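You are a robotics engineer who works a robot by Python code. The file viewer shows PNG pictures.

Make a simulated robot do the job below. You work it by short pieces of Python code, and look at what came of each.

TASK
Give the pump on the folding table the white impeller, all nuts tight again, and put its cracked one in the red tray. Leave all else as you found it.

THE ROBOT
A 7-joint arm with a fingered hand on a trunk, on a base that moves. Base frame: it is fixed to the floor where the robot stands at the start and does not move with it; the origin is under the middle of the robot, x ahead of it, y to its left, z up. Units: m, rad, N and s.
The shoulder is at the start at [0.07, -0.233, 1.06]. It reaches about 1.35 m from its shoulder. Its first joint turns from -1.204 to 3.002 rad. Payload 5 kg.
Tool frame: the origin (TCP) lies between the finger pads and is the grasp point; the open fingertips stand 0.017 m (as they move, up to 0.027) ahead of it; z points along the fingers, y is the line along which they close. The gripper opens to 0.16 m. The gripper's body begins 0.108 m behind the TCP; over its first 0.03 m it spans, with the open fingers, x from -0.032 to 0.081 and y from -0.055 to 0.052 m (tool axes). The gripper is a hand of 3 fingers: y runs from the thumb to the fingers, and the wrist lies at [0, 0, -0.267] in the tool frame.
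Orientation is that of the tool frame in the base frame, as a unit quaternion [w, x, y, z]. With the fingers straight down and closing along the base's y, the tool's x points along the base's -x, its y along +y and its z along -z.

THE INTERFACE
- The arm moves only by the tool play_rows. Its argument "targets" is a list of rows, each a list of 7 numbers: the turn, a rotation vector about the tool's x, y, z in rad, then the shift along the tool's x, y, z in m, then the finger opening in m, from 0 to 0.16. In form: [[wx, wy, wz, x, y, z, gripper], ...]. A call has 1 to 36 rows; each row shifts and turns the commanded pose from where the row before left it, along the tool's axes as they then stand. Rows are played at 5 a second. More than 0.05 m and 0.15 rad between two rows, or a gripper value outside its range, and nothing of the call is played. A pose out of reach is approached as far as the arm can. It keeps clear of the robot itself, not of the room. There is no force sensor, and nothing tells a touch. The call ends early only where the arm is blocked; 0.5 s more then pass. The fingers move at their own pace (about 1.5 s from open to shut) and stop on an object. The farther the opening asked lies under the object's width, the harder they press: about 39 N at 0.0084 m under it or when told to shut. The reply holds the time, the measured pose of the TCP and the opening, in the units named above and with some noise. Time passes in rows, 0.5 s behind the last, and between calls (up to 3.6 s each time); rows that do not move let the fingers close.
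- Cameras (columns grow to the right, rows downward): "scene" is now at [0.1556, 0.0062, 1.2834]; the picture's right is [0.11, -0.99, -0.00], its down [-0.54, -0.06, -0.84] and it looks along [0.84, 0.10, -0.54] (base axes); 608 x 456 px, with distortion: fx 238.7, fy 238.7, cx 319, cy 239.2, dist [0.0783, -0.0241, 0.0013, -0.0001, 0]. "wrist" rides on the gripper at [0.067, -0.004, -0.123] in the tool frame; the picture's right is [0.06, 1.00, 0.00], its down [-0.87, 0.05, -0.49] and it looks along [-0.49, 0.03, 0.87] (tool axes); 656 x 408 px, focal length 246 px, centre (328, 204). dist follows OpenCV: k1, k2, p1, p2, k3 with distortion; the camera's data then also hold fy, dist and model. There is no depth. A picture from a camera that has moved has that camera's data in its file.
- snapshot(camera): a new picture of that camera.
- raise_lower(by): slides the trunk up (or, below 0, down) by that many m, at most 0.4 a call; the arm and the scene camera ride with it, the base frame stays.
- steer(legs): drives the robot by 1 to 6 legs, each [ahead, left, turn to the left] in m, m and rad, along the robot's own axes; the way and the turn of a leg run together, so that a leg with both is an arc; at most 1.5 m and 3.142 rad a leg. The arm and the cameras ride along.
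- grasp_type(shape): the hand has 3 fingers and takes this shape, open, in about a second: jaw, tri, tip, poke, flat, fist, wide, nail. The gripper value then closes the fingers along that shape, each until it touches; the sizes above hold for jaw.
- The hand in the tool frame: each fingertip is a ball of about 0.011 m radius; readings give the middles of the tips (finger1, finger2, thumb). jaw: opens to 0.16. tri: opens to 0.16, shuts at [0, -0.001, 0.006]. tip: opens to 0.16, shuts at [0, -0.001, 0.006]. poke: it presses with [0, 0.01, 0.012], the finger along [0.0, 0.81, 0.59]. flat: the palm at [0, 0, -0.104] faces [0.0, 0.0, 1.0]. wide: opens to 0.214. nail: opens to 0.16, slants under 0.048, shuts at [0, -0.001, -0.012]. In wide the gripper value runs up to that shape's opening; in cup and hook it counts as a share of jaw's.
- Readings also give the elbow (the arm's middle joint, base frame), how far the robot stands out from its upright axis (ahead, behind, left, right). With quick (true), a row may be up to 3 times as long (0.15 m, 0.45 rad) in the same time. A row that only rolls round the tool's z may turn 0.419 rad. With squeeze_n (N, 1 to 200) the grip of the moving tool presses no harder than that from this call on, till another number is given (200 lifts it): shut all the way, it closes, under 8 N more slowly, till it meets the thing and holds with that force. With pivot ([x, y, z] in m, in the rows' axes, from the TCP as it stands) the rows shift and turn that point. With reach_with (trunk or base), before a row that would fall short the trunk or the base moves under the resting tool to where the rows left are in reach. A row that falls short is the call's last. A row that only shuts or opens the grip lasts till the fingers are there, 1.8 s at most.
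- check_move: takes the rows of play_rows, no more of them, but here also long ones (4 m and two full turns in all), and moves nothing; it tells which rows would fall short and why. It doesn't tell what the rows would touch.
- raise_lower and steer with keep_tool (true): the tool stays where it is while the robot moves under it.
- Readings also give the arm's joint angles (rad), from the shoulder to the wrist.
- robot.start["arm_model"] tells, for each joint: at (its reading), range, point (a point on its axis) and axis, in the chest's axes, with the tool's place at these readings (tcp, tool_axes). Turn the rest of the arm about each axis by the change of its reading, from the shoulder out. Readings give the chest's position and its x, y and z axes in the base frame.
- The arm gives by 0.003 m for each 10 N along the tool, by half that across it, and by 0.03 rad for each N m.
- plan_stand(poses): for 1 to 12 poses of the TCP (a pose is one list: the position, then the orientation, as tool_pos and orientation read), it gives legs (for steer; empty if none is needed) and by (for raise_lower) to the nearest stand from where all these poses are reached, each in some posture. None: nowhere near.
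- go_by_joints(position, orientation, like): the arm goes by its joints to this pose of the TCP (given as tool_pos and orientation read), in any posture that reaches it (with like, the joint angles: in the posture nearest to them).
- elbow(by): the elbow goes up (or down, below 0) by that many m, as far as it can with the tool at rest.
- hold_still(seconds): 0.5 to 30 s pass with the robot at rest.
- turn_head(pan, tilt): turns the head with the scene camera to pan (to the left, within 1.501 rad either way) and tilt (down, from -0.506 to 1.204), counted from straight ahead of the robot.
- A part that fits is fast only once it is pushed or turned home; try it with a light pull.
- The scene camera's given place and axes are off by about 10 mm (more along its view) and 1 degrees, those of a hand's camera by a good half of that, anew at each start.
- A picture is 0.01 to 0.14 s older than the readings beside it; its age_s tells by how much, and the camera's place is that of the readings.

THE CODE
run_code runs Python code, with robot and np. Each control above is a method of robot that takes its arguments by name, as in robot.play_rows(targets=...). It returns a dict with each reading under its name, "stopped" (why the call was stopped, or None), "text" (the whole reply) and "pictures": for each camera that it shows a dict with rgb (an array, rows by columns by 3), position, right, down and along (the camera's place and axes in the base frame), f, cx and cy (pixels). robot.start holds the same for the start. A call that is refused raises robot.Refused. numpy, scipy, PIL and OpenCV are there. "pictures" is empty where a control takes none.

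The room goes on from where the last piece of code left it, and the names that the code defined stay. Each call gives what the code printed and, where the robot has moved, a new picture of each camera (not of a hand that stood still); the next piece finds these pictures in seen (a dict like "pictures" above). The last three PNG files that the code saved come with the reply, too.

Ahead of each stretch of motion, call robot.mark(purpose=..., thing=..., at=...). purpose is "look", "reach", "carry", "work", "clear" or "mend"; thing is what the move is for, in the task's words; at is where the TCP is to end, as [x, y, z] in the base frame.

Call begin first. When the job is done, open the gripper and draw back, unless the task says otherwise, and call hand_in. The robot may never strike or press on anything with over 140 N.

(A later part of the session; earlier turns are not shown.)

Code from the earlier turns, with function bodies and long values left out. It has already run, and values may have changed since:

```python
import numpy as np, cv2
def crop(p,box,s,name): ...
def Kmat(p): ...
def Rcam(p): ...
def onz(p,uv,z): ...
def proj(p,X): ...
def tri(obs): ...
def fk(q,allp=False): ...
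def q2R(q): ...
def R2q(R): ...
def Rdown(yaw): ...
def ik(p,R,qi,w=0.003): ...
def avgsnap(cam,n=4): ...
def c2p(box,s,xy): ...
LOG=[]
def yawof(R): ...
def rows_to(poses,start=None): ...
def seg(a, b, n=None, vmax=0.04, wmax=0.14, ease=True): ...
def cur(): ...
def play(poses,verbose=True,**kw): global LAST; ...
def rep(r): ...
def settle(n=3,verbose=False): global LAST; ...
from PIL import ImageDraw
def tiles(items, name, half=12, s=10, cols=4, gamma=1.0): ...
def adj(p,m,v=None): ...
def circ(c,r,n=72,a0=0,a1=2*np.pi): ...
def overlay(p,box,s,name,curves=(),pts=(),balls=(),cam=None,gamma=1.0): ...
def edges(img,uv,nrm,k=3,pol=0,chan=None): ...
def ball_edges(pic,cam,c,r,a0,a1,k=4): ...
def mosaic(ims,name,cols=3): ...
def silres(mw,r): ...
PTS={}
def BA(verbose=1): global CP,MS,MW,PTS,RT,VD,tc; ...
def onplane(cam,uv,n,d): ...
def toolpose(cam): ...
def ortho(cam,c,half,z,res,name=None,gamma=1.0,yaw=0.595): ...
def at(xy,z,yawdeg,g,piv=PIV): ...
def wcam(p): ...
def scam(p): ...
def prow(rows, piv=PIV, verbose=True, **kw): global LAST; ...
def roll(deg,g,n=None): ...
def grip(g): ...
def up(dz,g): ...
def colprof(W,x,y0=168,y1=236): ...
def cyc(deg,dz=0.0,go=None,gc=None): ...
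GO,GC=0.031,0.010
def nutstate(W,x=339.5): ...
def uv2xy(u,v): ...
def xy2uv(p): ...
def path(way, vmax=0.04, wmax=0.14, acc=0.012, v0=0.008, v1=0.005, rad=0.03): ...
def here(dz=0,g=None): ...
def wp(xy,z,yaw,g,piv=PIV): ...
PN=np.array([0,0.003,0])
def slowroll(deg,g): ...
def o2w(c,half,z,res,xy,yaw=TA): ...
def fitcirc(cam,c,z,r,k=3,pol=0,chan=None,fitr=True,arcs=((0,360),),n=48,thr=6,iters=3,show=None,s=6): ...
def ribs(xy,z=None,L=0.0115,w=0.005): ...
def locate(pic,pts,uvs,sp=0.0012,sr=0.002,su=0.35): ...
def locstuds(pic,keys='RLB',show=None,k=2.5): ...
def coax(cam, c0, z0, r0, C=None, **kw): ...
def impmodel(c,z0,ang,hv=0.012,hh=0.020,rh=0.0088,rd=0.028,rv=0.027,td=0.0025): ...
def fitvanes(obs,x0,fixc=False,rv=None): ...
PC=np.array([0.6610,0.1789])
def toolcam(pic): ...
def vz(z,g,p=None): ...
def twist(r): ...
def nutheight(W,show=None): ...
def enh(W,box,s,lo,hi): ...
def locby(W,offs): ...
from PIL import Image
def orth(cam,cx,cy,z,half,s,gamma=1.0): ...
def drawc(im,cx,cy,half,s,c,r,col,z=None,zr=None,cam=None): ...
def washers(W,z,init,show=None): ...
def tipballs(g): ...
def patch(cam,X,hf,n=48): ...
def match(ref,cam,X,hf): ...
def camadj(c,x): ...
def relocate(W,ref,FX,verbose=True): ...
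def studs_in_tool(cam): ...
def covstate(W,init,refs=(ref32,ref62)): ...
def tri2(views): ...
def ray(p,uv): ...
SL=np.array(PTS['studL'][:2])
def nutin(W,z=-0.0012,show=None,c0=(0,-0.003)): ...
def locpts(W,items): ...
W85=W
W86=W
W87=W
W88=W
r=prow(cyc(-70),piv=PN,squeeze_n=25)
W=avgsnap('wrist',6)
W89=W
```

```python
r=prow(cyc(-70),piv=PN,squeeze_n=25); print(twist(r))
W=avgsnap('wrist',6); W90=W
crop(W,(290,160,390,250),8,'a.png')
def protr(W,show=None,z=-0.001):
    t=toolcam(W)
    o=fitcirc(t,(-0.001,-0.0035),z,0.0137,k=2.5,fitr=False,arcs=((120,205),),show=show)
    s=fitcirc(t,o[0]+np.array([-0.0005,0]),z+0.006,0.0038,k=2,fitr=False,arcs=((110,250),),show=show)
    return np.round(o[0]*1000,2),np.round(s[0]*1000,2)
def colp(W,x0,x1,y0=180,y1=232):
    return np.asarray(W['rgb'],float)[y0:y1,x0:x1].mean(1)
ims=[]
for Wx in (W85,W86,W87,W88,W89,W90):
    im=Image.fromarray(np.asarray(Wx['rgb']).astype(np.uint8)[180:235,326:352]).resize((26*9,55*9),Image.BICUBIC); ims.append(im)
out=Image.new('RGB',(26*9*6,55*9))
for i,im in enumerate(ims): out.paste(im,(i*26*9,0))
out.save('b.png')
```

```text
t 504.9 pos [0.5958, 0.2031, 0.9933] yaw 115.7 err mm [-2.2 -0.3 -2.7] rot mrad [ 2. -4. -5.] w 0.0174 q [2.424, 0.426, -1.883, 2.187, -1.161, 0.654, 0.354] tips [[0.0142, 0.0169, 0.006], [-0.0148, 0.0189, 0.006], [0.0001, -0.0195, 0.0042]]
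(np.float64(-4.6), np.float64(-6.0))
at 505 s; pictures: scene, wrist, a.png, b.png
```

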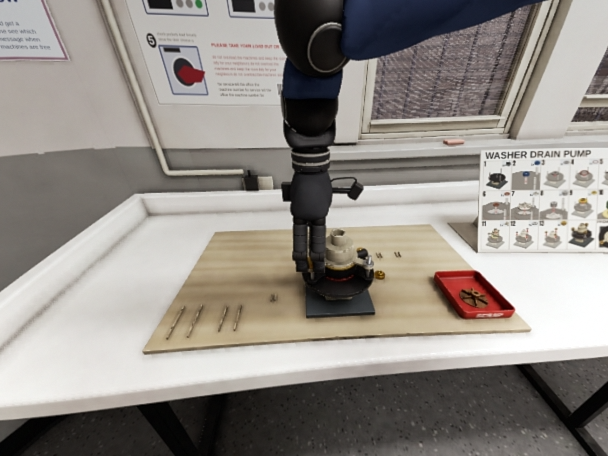

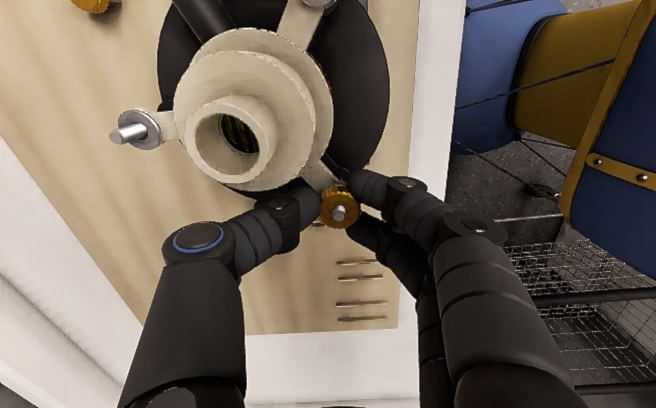

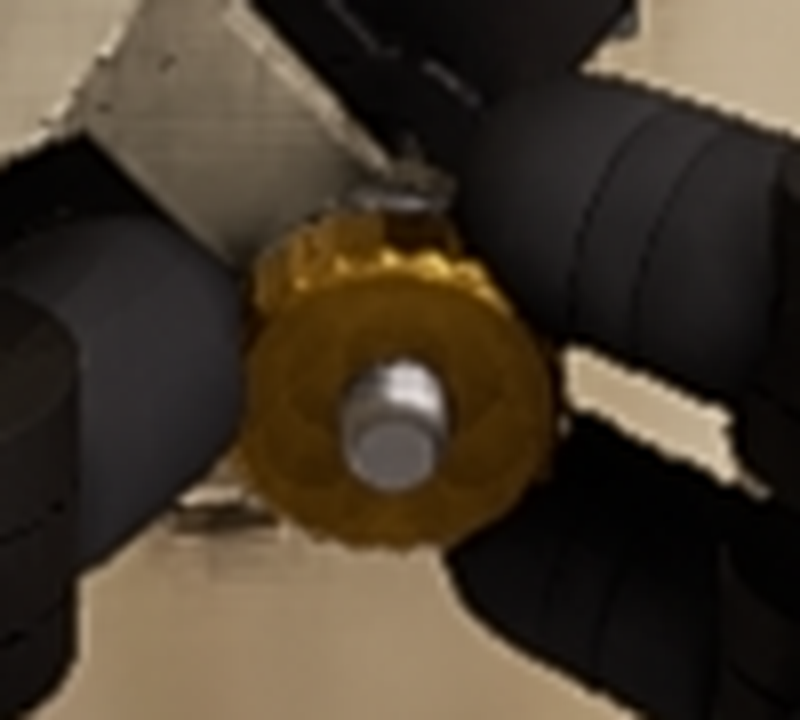

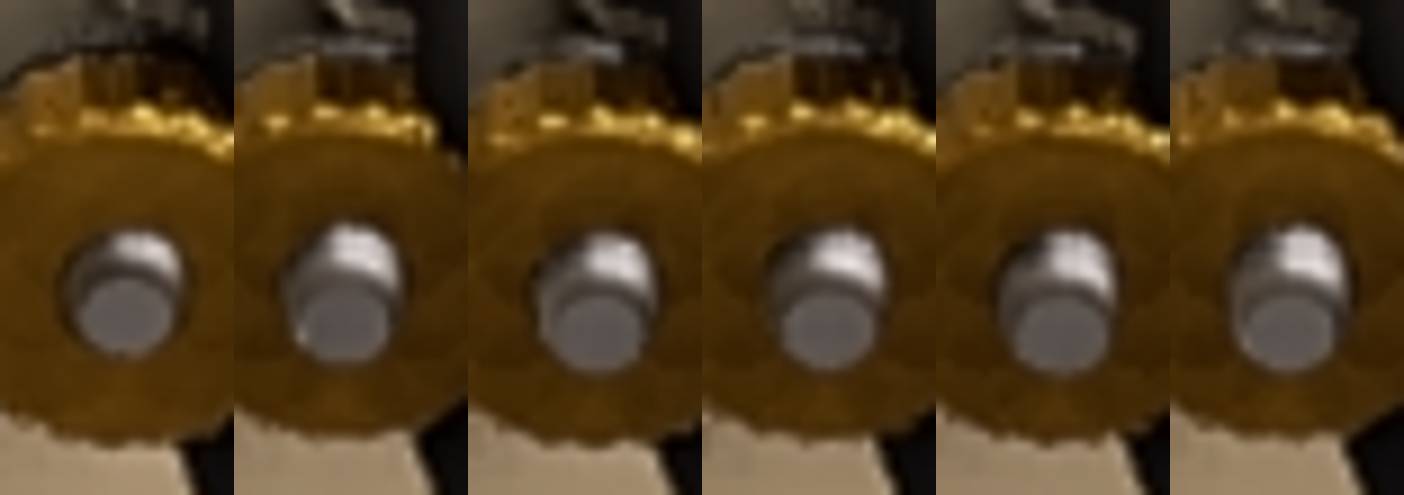

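```python
import re
L=[]
for n in sorted([k for k in globals() if re.fullmatch(r'W\d+',k)],key=lambda s:int(s[1:])):
    try:
        pt,Rt=toolpose(wcam(globals()[n]))[:2]
    except Exception as e: continue
    for k in 'RLB':
        if np.linalg.norm(pt[:2]-PTS['stud'+k][:2])<0.01 and pt[2]<1.03:
            L.append((n,k,round(pt[2],4),round(np.degrees(np.arctan2(-Rt[1,0],-Rt[0,0]))%360)))
print(L)
ims=[]
for n,k,z,y in L:
    Wx=globals()[n]
    im=Image.fromarray(np.asarray(Wx['rgb']).astype(np.uint8)[178:235,322:356]).resize((34*6,57*6),Image.BICUBIC); ImageDraw.Draw(im).text((2,2),f'{n} {k} {z} {y}',fill=(0,255,0)); ims.append(im)
cols=8
out=Image.new('RGB',(204*cols,342*((len(ims)+cols-1)//cols)))
for i,im in enumerate(ims): out.paste(im,((i%cols)*204,(i//cols)*342))
out.save('b.png')
```

```text
[('W3', 'R', np.float64(0.9958), 67), ('W4', 'R', np.float64(0.9939), 67), ('W5', 'R', np.float64(0.9948), 133), ('W6', 'R', np.float64(0.996), 135), ('W7', 'R', np.float64(0.9959), 135), ('W8', 'R', np.float64(0.9971), 135), ('W9', 'R', np.float64(0.9981), 135), ('W10', 'R', np.float64(0.9994), 135), ('W11', 'R', np.float64(0.9999), 135), ('W12', 'R', np.float64(1.0039), 135), ('W16', 'L', np.float64(0.9931), 118), ('W17', 'L', np.float64(0.9937), 186), ('W18', 'L', np.float64(0.9993), 186), ('W19', 'L', np.float64(1.0038), 186), ('W23', 'B', np.float64(0.995), 191), ('W24', 'B', np.float64(0.9952), 260), ('W25', 'B', np.float64(0.9983), 260), ('W26', 'B', np.float64(1.0025), 260), ('W79', 'R', np.float64(1.0269), 135), ('W82', 'L', np.float64(1.021), 186), ('W83', 'L', np.float64(1.0129), 186), ('W84', 'L', np.float64(0.9976), 186), ('W85', 'L', np.float64(0.9944), 116), ('W86', 'L', np.float64(0.9966), 115), ('W87', 'L', np.float64(0.994), 116), ('W88', 'L', np.float64(0.9927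), 116), ('W89', 'L', np.float64(0.9932), 116), ('W90', 'L', np.float64(0.9933), 116)]
at 505 s; pictures: b.png
```

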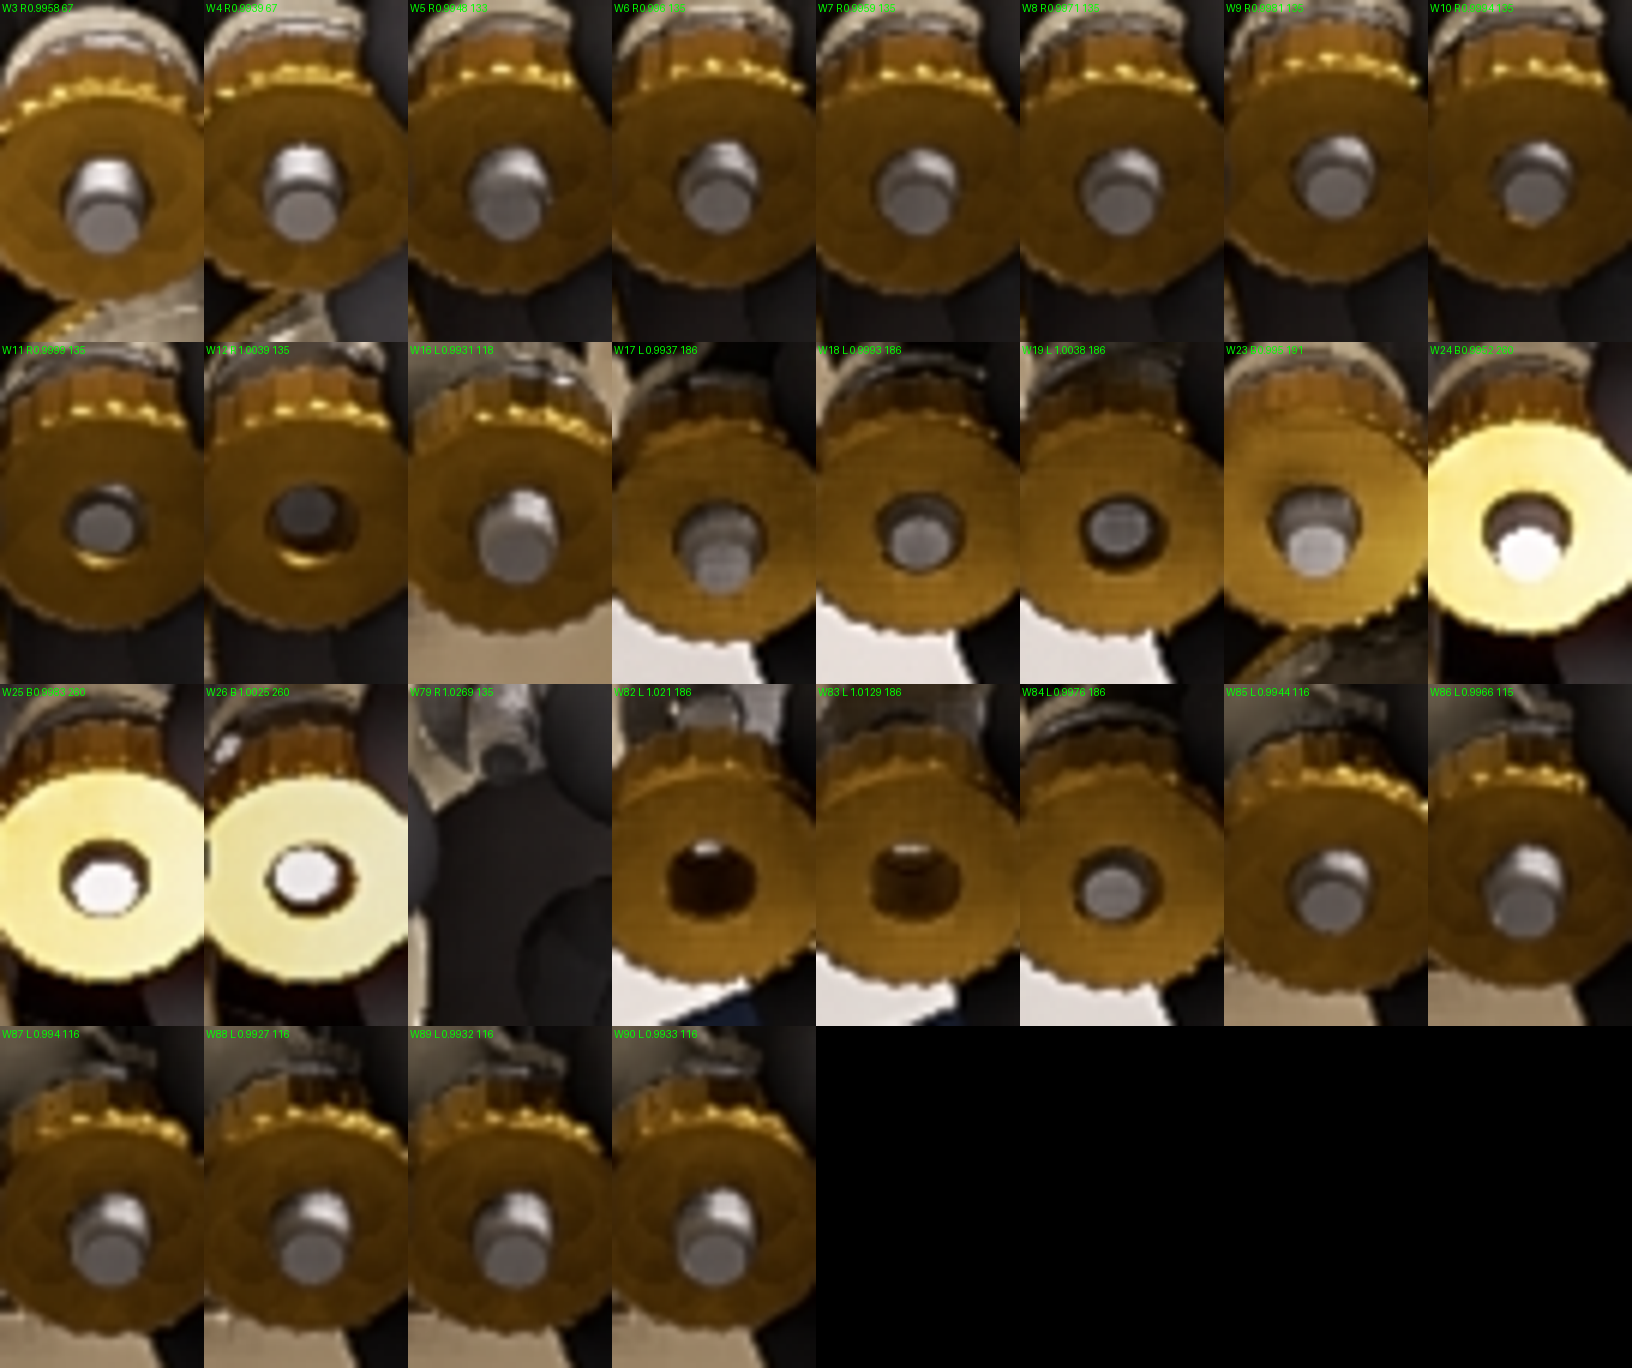

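```python
rows=cyc(-70)[:6]+roll(-35,GC)
r=prow(rows,piv=PN,squeeze_n=28); print(twist(r))
Wa=avgsnap('wrist',6)
crop(Wa,(290,160,390,250),8,'a.png')
```

```text
t 508.5 pos [0.597, 0.2044, 0.9936] yaw 150.9 err mm [ 0.2 -0.4 -2.4] rot mrad [ 1. -4. -1.] w 0.0199 q [2.456, 0.414, -1.918, 2.185, -1.119, 0.668, -0.253] tips [[0.0151, 0.017, 0.0046], [-0.0143, 0.018, 0.0056], [0.0002, -0.0205, 0.004]]
(np.float64(-1.3), np.float64(-1.8))
at 508 s; pictures: scene, wrist, a.png
```

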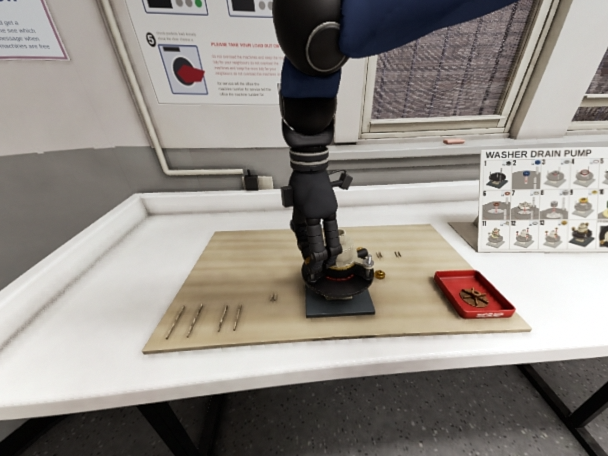

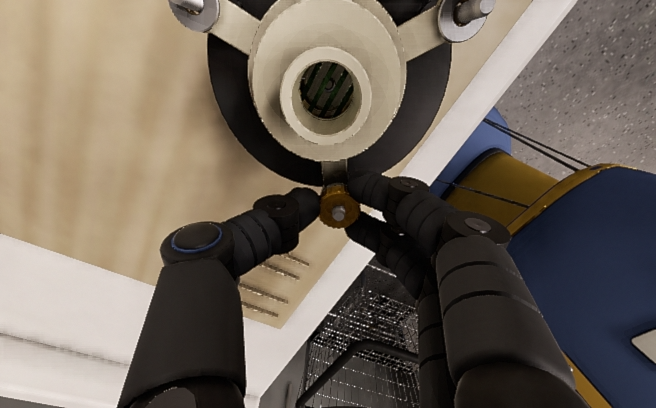

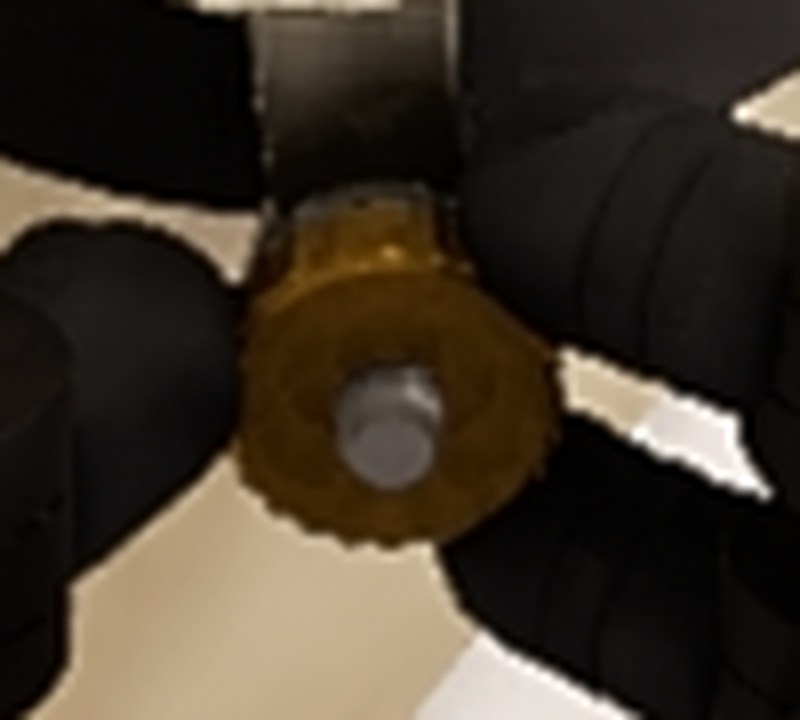

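```python
r=prow(roll(-35,GC,3),piv=PN,squeeze_n=28); print(twist(r))
W=avgsnap('wrist',6); W91=W
crop(W,(290,160,390,250),8,'a.png')
print(len(LOG),LOG[-1] if not isinstance(LOG[-1],dict) else LOG[-1].keys())
```

```text
t 509.6 pos [0.5979, 0.2043, 0.9949] yaw 115.7 err mm [-0.1  0.9 -1.1] rot mrad [ 1. -6. -5.] w 0.0191 q [2.424, 0.428, -1.88, 2.187, -1.164, 0.656, 0.351] tips [[0.0151, 0.017, 0.0046], [-0.0149, 0.0188, 0.0067], [-0.0002, -0.0185, 0.004]]
(np.float64(-4.6), np.float64(-1.6))
149 ((array([0.598 , 0.2034, 0.996 ]), array([[ 0.4384, -0.8988,  0.    ],
       [-0.8988, -0.4384,  0.    ],
       [ 0.    ,  0.    , -1.    ]]), 0.01), {'stopped': None, 'text': "t: 509.6\ntool_pos: [0.5979, 0.2043, 0.9949]\norientation: [-0.002, 0.847, -0.532, 0.002]\ngripper_width: 0.0191\nshape: jaw\nfingertips: [[0.0151, 0.017, 0.0046], [-0.0149, 0.0188, 0.0067], [-0.0002, -0.0185, 0.004]]\njoint angles: [2.424, 0.428, -1.88, 2.187, -1.164, 0.656, 0.351]\nelbow: [0.7372, -0.2037, 1.4485]\njoints allow a turn about the tool's z of: [2.618, -3.316]\ntrunk travel left (down, up): [-0.45, 0.49]\nrobot x, y, heading: [0.1424, -0.0841, 0.592]\nstands out: [0.615, 0.28, 0.28, 0.522]\nchest position: [0.1471, -0.0844, 1.06]\nchest axes: [[0.8271, 0.5621, -0.0036], [-0.5621, 0.8271, 0.0026], [0.0044, -0.0001, 1.0]]\nhead pan, tilt: [-0.059, 0.569]", 't': 509.6, 'tool_pos': [0.5979, 0.2043, 0.9949], 'orientation': [-0.002, 0.847, -0.532, 0.002], 'gripper_width': 0.0191, 'shape': 'jaw', 'fingertips': [[0.0151, 0.017, 0.0046], [-0.0149, 0.0188, 0.0067], [-0.0002, -0.0185, 0.004]], 'joint angles': [2.424, 0.428, -1.88, 2.187, -1.164, 0.656, 0.351], 'elbow': [0.7372, -0.2037, 1.4485], "joints allow a turn about the tool's z of": [2.618, -3.316], 'trunk travel left (down, up)': [-0.45,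 0.49], 'robot x, y, heading': [0.1424, -0.0841, 0.592], 'stands out': [0.615, 0.28, 0.28, 0.522], 'chest position': [0.1471, -0.0844, 1.06], 'chest axes': [[0.8271, 0.5621, -0.0036], [-0.5621, 0.8271, 0.0026], [0.0044, -0.0001, 1.0]], 'head pan, tilt': [-0.059, 0.569]})
at 510 s; pictures: scene, wrist, a.png
```

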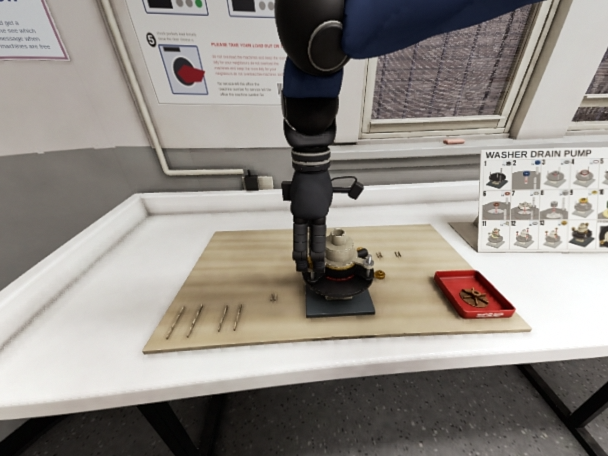

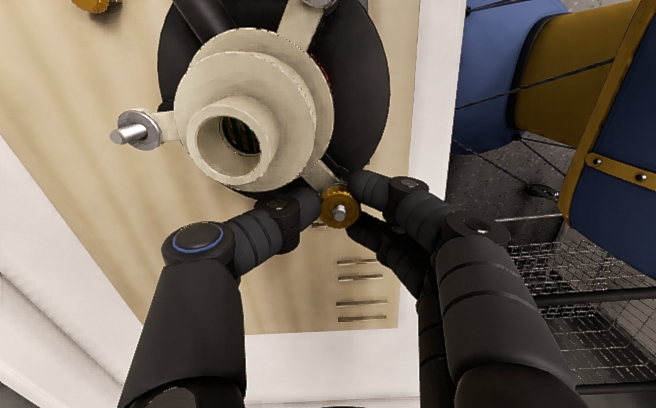

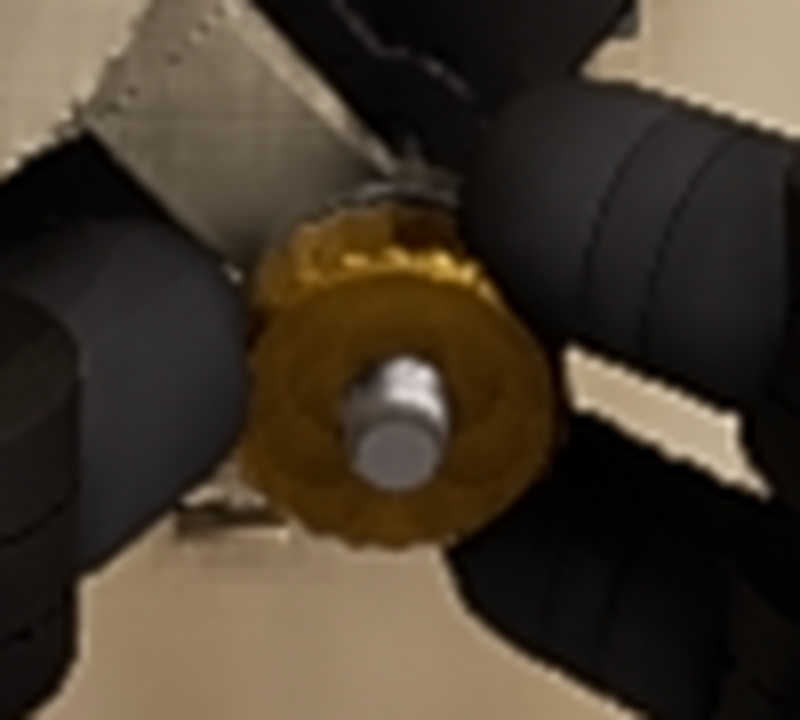

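```python
ims=[]
for nm in ['W16','W85','W86','W87','W88','W89','W90','W91']:
    Wx=globals()[nm]; t=toolcam(Wx)
    c=wcam(Wx)
    s_=fitcirc(c,PC,1.030,0.012,k=5)
    sB=fitcirc(c,PTS['studB'][:2],0.9996,0.003,k=2.5,fitr=False)
    sL=fitcirc(c,SL,0.9996,0.003,k=2.0,fitr=False)
    off=((sB[0]-PTS['studB'][:2])+(sL[0]-SL))/2
    print(nm,'spout-PC',np.round((s_[0]-np.array(PC)-off)*1000,1),round(s_[1]*1000,2),'B',np.round((sB[0]-PTS['studB'][:2])*1000,1),'L',np.round((sL[0]-SL)*1000,1))
    ims.append(Image.fromarray(np.asarray(Wx['rgb']).astype(np.uint8)[0:200,100:350]).resize((500,400),Image.BICUBIC))
out=Image.new('RGB',(2000,800))
for i,im in enumerate(ims): out.paste(im,((i%4)*500,(i//4)*400))
out.save('a.png')
a=np.asarray(W86['rgb'],float).mean(2); b=np.asarray(W91['rgb'],float).mean(2)
Image.fromarray(np.dstack([a,b,b]).astype(np.uint8)[0:250,60:420]).resize((1440,1000),Image.BICUBIC).save('b.png')
```

```text
W16 spout-PC [-0.5  0.1] 11.81 B [-0.5  0.2] L [0.7 0.4]
W85 spout-PC [-1.  -0.1] 12.0 B [-1.3 -0.2] L [-1.2  0.2]
W86 spout-PC [-0.8 -0.4] 12.21 B [0.5 0.6] L [-0.9  0.7]
W87 spout-PC [-0.7  0.7] 12.07 B [-0.2 -0.5] L [-0.3  1.4]
W88 spout-PC [-0.1  0.6] 12.04 B [-0.3 -0.5] L [-0.1 -0.2]
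W89 spout-PC [-0.8  1.1] 12.02 B [-0.3 -0.5] L [-0.1 -0.2]
W90 spout-PC [ 1.6 -0.7] 12.49 B [-0.8  0.5] L [-0.9  1.2]
W91 spout-PC [-1.4  1.8] 12.29 B [0.5 0.5] L [-0.3  0.5]
at 510 s; pictures: a.png, b.png
```

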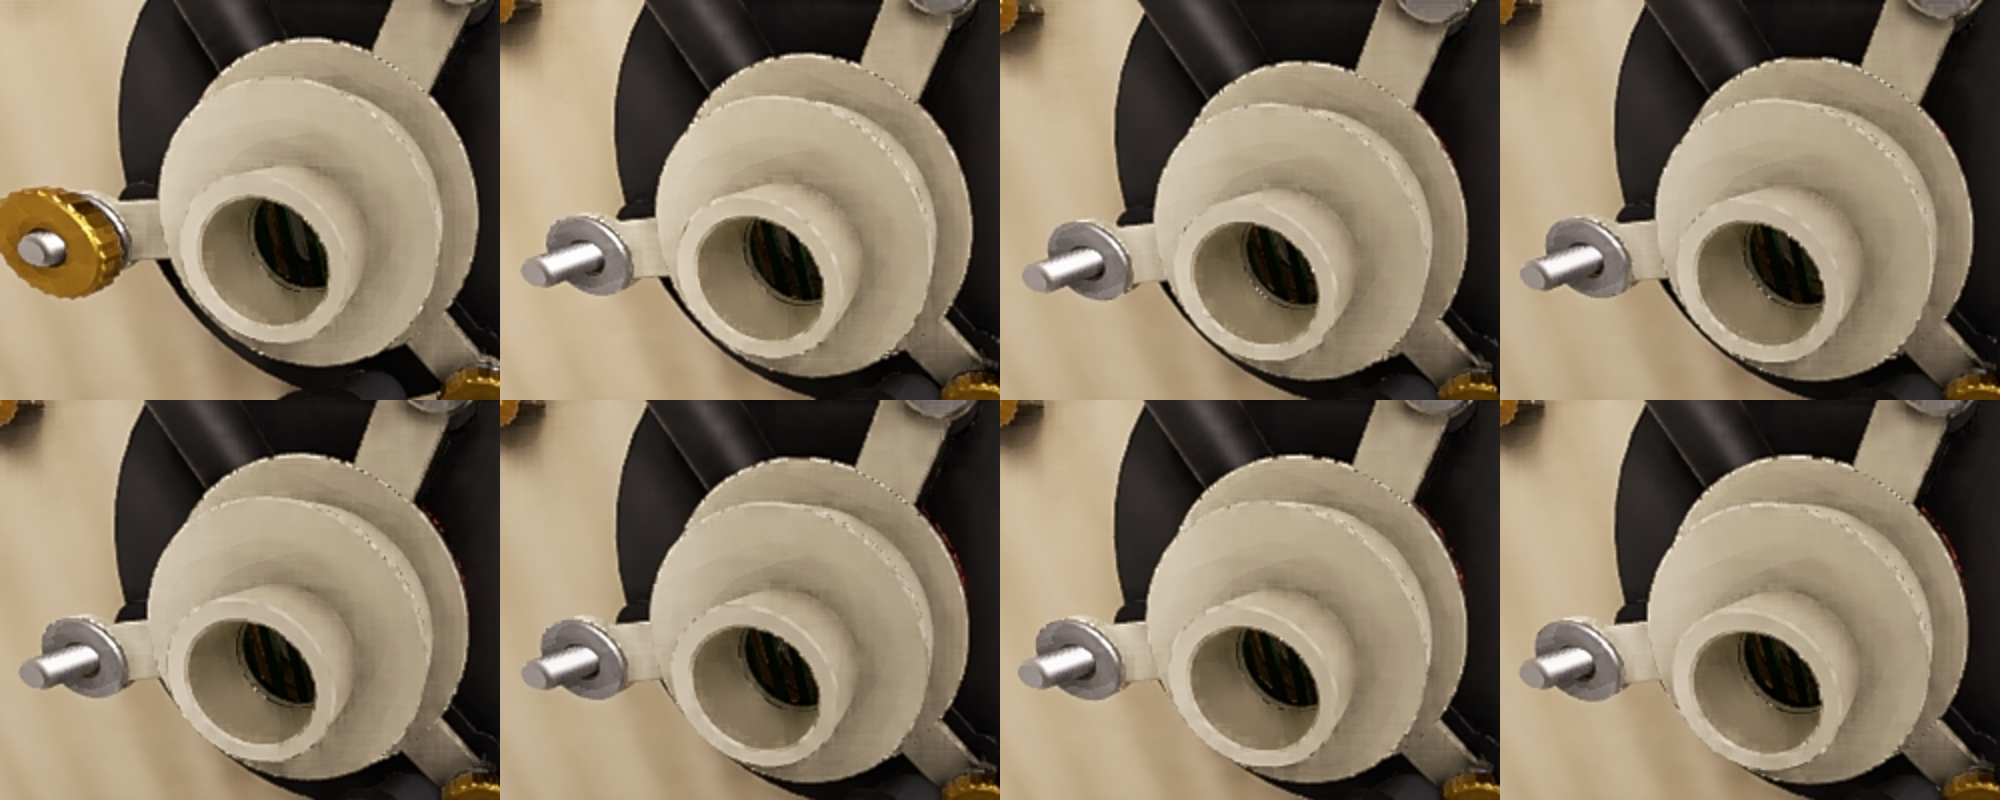

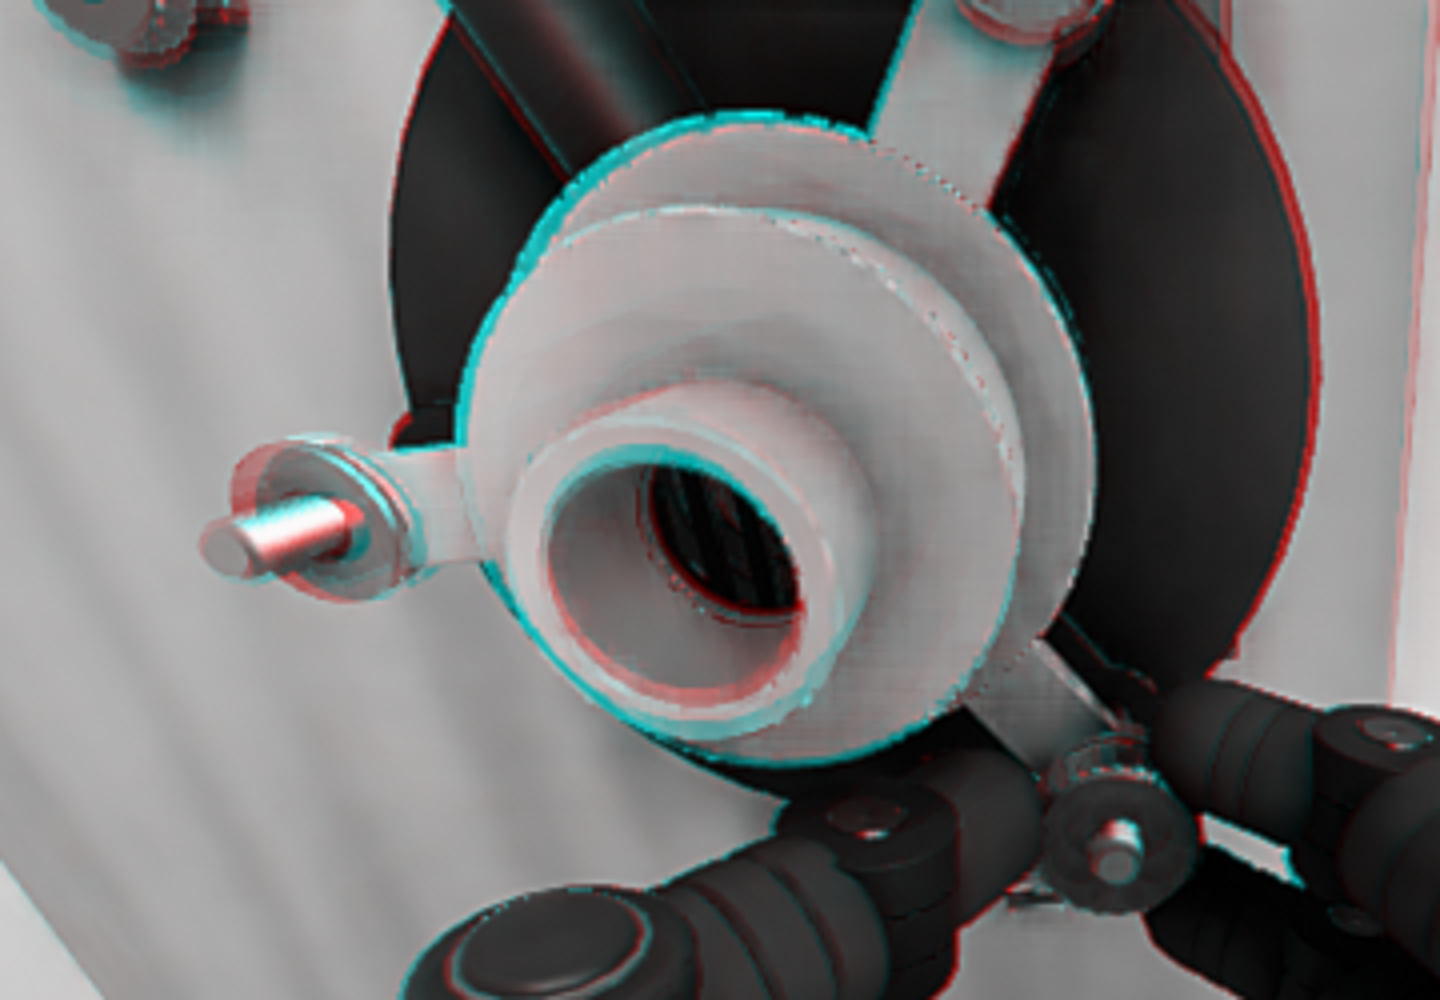

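```python
def washerB(Wx,show=None):
    c=wcam(Wx); SB=np.array(PTS['studB'][:2])
    sB=fitcirc(c,SB,0.9996,0.003,k=2.0,fitr=False,show=show)
    w=fitcirc(c,sB[0],0.9815,0.0113,k=3,fitr=False,arcs=((-60,20),(95,190)),show=show)
    o=np.array(c['position']); d=sB[0]-o[:2]; Lh=np.linalg.norm(d); d/=Lh
    rho=(w[0]-o[:2])@d
    z=o[2]-(o[2]-0.9815)*Lh/rho
    return round(z*1000,1)
sh=[]
for nm in ['W85','W86','W87','W88','W89','W90','W91']:
    print(nm,washerB(globals()[nm],sh if nm in('W86','W91') else None))
mosaic(sh,'a.png',cols=4)
tiles([(globals()[nm],proj(wcam(globals()[nm]),np.r_[PTS['studB'][:2],0.988])[0],nm) for nm in ['W85','W86','W87','W88','W89','W90','W91']],'b.png',half=30,s=6,cols=4)
```

```text
W85 977.9
W86 978.1
W87 980.3
W88 979.8
W89 981.0
W90 982.1
W91 982.9
at 510 s; pictures: b.png
```

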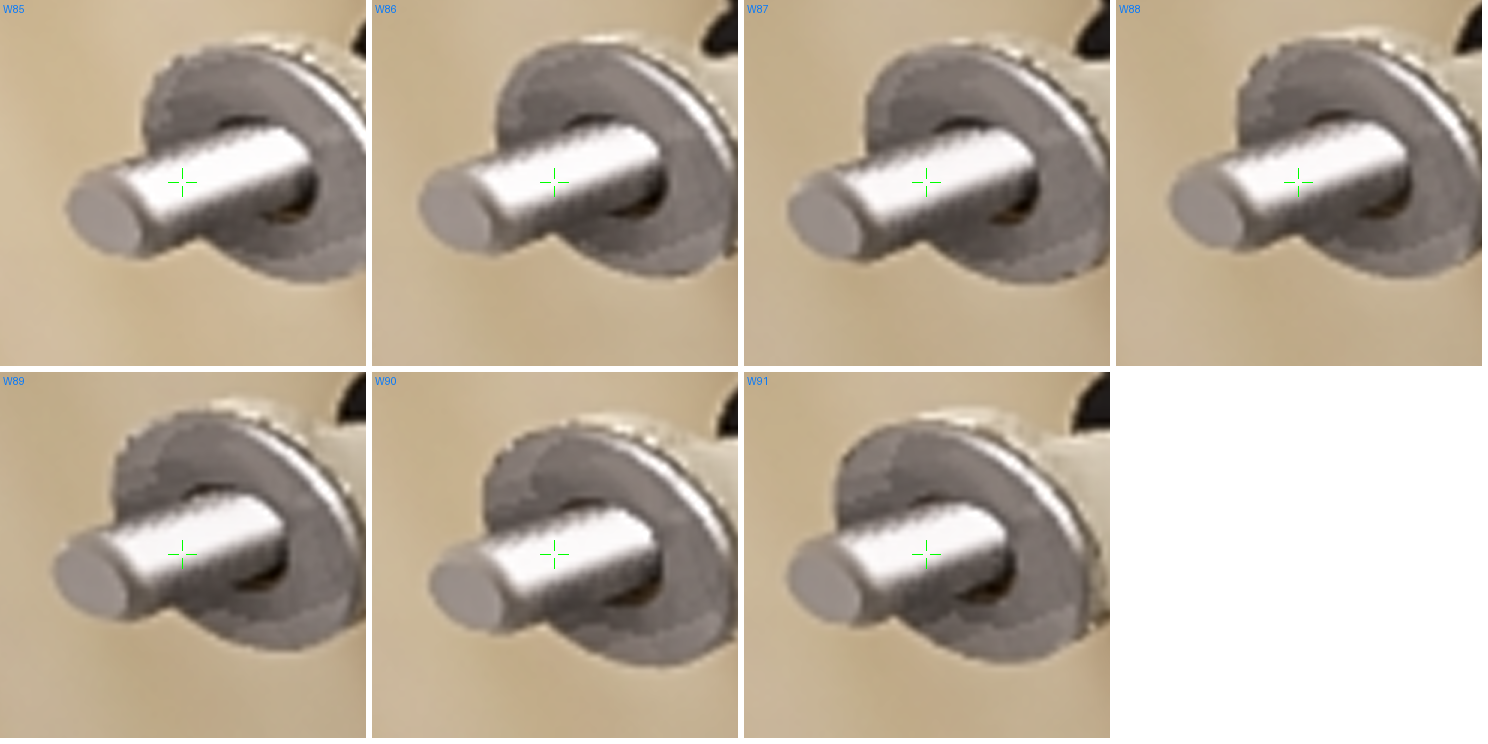

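```python
robot.mark(purpose='mend',thing='brass cover nut',at=[float(SL[0]),float(SL[1]),0.996])
rows=roll(70,GC)+cyc(70)*3
r=prow(rows,piv=PN,squeeze_n=20); print(twist(r))
W=avgsnap('wrist',8); W92=W
c=wcam(W)
tiles([(globals()[nm],proj(wcam(globals()[nm]),np.r_[PTS['studR'][:2],0.988])[0],nm) for nm in ['W84','W92']],'b.png',half=35,s=8,cols=2)
ims=[Image.fromarray(np.asarray(globals()[n]['rgb']).astype(np.uint8)[178:235,322:356]).resize((34*9,57*9),Image.BICUBIC) for n in ('W17','W92')]
out=Image.new('RGB',(620,513)); out.paste(ims[0],(0,0)); out.paste(ims[1],(310,0)); out.save('a.png')
```

```text
t 520.9 pos [0.5943, 0.2067, 0.9954] yaw -173.9 err mm [-0.7  1.6 -0.6] rot mrad [-6. -2.  1.] w 0.0181 q [2.478, 0.401, -1.944, 2.185, -1.091, 0.681, -0.86] tips [[0.0151, 0.0179, 0.0056], [-0.0147, 0.0185, 0.0058], [0.0009, -0.0206, 0.0044]]
(np.float64(1.3), np.float64(1.6))
at 521 s; pictures: scene, wrist, b.png, a.png
```

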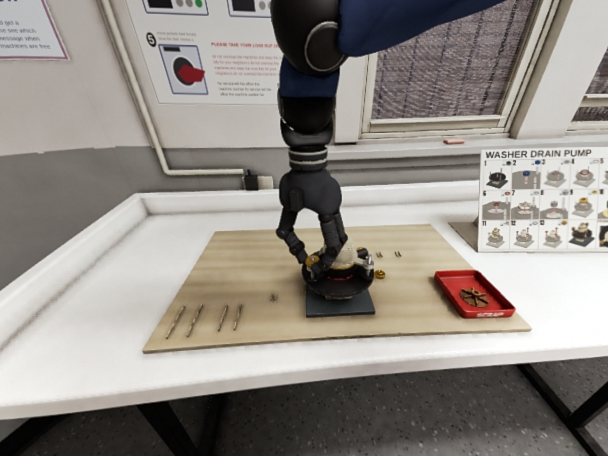

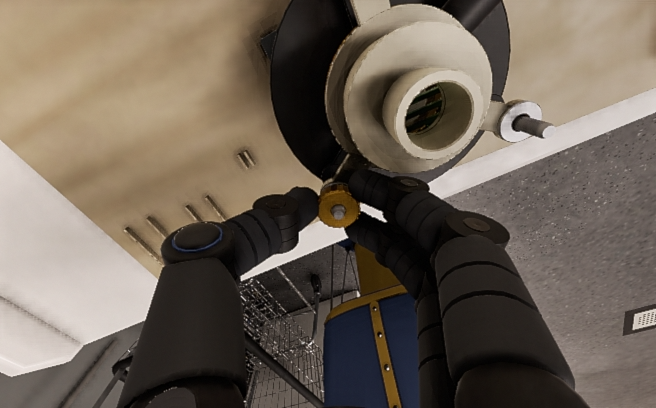

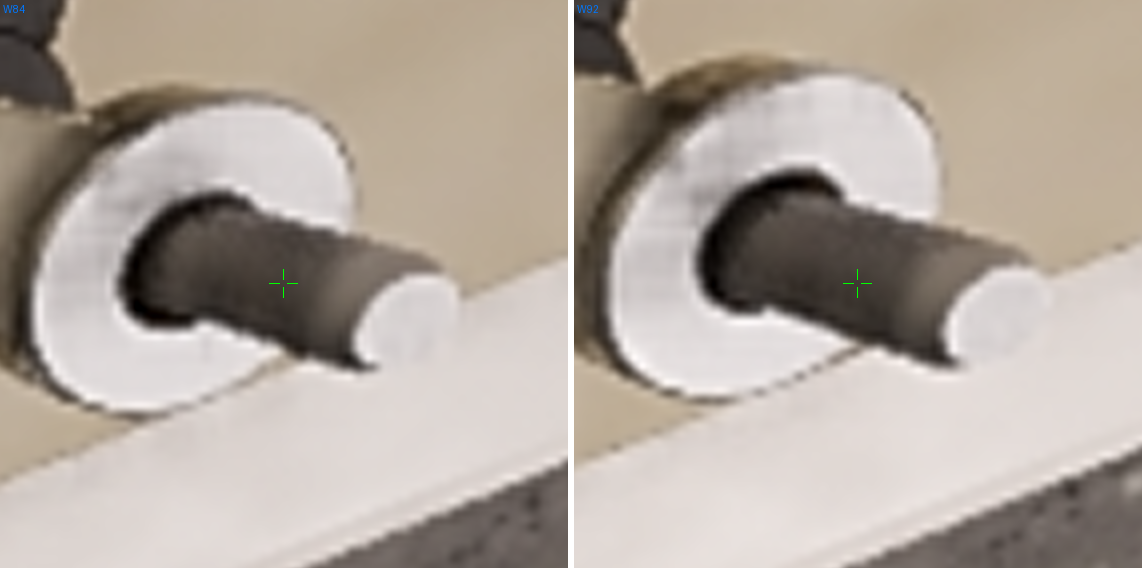

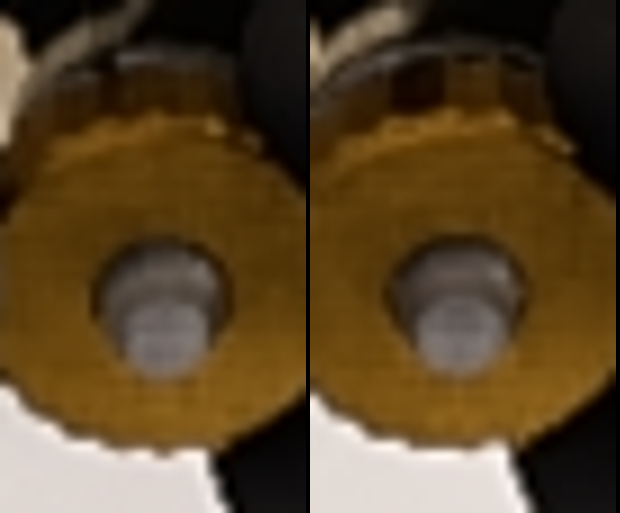

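```python
robot.mark(purpose='clear',thing='brass cover nut',at=[float(SL[0]),float(SL[1]),1.03])
r=prow([grip(0.033)[0]]+[[0,0,0,0,0,-0.006,0.033],[0,0,0,0,0,-0.014,0.033]],piv=PN,verbose=False)
NB=np.array([0.8298,0.1862])
robot.mark(purpose='reach',thing='brass cover nut',at=[float(NB[0]),float(NB[1]),0.884])
h=here(); 
way=[(h[0],186,0.033),(np.r_[h[0][:2],1.078],186,0.036),(np.r_[h[0][:2]+0.72*(NB-h[0][:2]),1.078],198,0.038),wp(NB,1.0,205,0.038,PN),wp(NB,0.906,210,0.038,PN)]
P=path(way,vmax=0.04,acc=0.012,v0=0.016,v1=0.005,rad=0.035)
print(np.array([p[0] for p in P]))
r=play(P)
W=avgsnap('wrist',8); W93=W
t=toolcam(W); sh=[]; z=0.8828-toolpose(wcam(W))[0][2]
b=fitcirc(t,(0,-0.003),z,0.0137,k=5,arcs=((80,280),),show=sh); print(z,b); print(fitcirc(t,b[0],z,0.0046,k=2,show=sh))
mosaic(sh,'a.png',cols=2)
```

```text
[[0.595  0.2051 1.0317]
 [0.5967 0.205  1.0591]
 [0.6276 0.2025 1.078 ]
 [0.6667 0.1993 1.078 ]
 [0.7059 0.1962 1.078 ]
 [0.745  0.1931 1.0767]
 [0.7793 0.1909 1.0588]
 [0.8047 0.1899 1.0288]
 [0.8242 0.1891 0.995 ]
 [0.8284 0.1889 0.9561]
 [0.8284 0.1888 0.9276]
 [0.8283 0.1888 0.9109]
 [0.8283 0.1888 0.906 ]]
t 525.7 pos [0.8291, 0.1885, 0.9063] yaw -150.0 err mm [ 0.8 -0.3  0.3] rot mrad [-1. -4.  0.] w 0.0377 q [2.311, 0.525, -2.185, 1.916, -1.175, 0.511, -1.768] tips [[0.0151, 0.0291, 0.0073], [-0.0151, 0.0287, 0.006], [0.0003, -0.031, 0.005]]
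-0.023431258995736948 (array([-0.0018, -0.0012]), np.float64(0.012579306917050833), 26, 0.00011913276490977624)
(array([-0.0017, -0.0012]), np.float64(0.004880202291273671), 48, 7.624226650563984e-05)
at 526 s; pictures: scene, wrist, a.png
```

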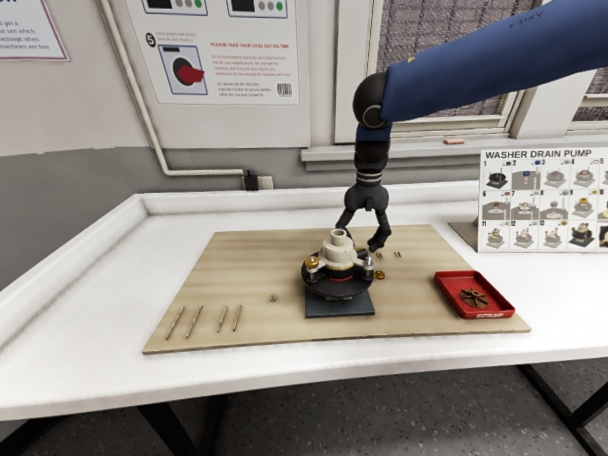

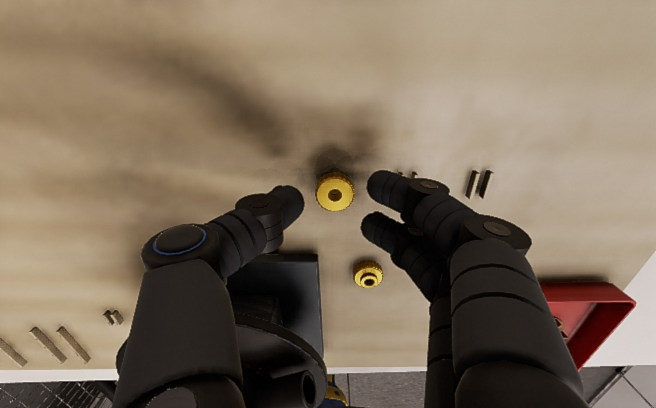

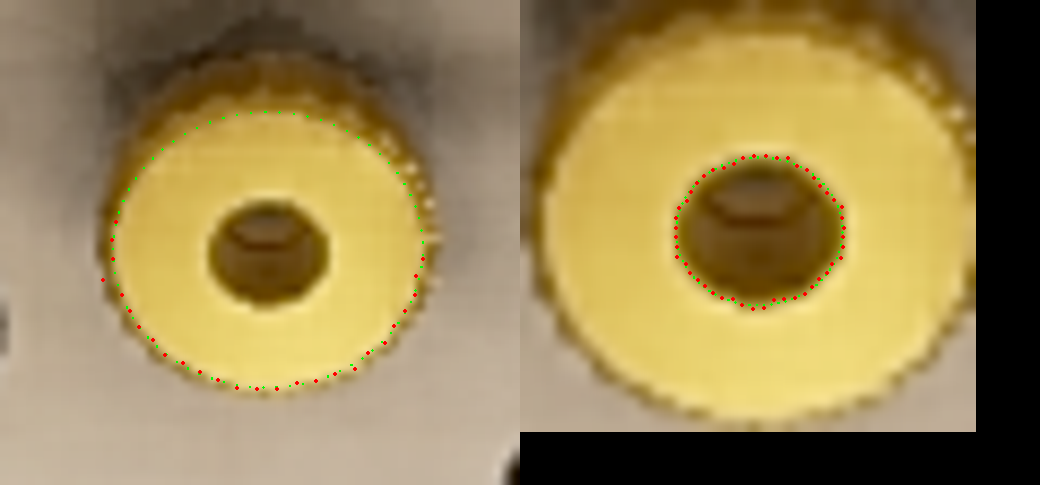

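```python
rows=[[0,0,0,-0.0007,-0.0009,0.005,0.036],[0,0,0,-0.0006,-0.0009,0.008,0.034],[0,0,0,0,0,0.006,0.034],[0,0,0,0,0,0.0033,0.034],[0,0,0,0,0,0,0.010]]
r=prow(rows,piv=PN,squeeze_n=14)
Wg=avgsnap('wrist',6)
SB=np.array(PTS['studB'][:2])
robot.mark(purpose='carry',thing='brass cover nut',at=[float(SB[0]),float(SB[1]),0.999])
r=prow([[0,0,0,0,0,-0.004,0.010],[0,0,0,0,0,-0.008,0.010]],piv=PN,squeeze_n=14)
W=avgsnap('wrist',6); W94=W
print(nutin(Wg),nutin(W))
crop(W,(260,130,420,310),6,'a.png')
```

```text
t 527.7 pos [0.8281, 0.1897, 0.8834] yaw -150.1 err mm [ 1.8 -0.  -0.3] rot mrad [-1. -4. -2.] w 0.0189 q [2.283, 0.525, -2.187, 1.929, -1.161, 0.478, -1.751] tips [[0.0154, 0.019, 0.006], [-0.0151, 0.0202, 0.0062], [0.0001, -0.0193, 0.0045]]
t 528.7 pos [0.8278, 0.1887, 0.8961] yaw -150.0 err mm [ 1.5 -1.   0.4] rot mrad [-1. -4.  0.] w 0.0185 q [2.299, 0.527, -2.178, 1.927, -1.173, 0.496, -1.758] tips [[0.0154, 0.019, 0.006], [-0.0152, 0.0191, 0.0057], [0.0001, -0.0193, 0.0045]]
(array([-0.0016, -0.0043]), np.float64(0.004803287513072885), 48, 7.031928109959553e-05) (array([-0.0016, -0.004 ]), np.float64(0.004817409997109146), 48, 8.408204675497888e-05)
at 529 s; pictures: scene, wrist, a.png
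```

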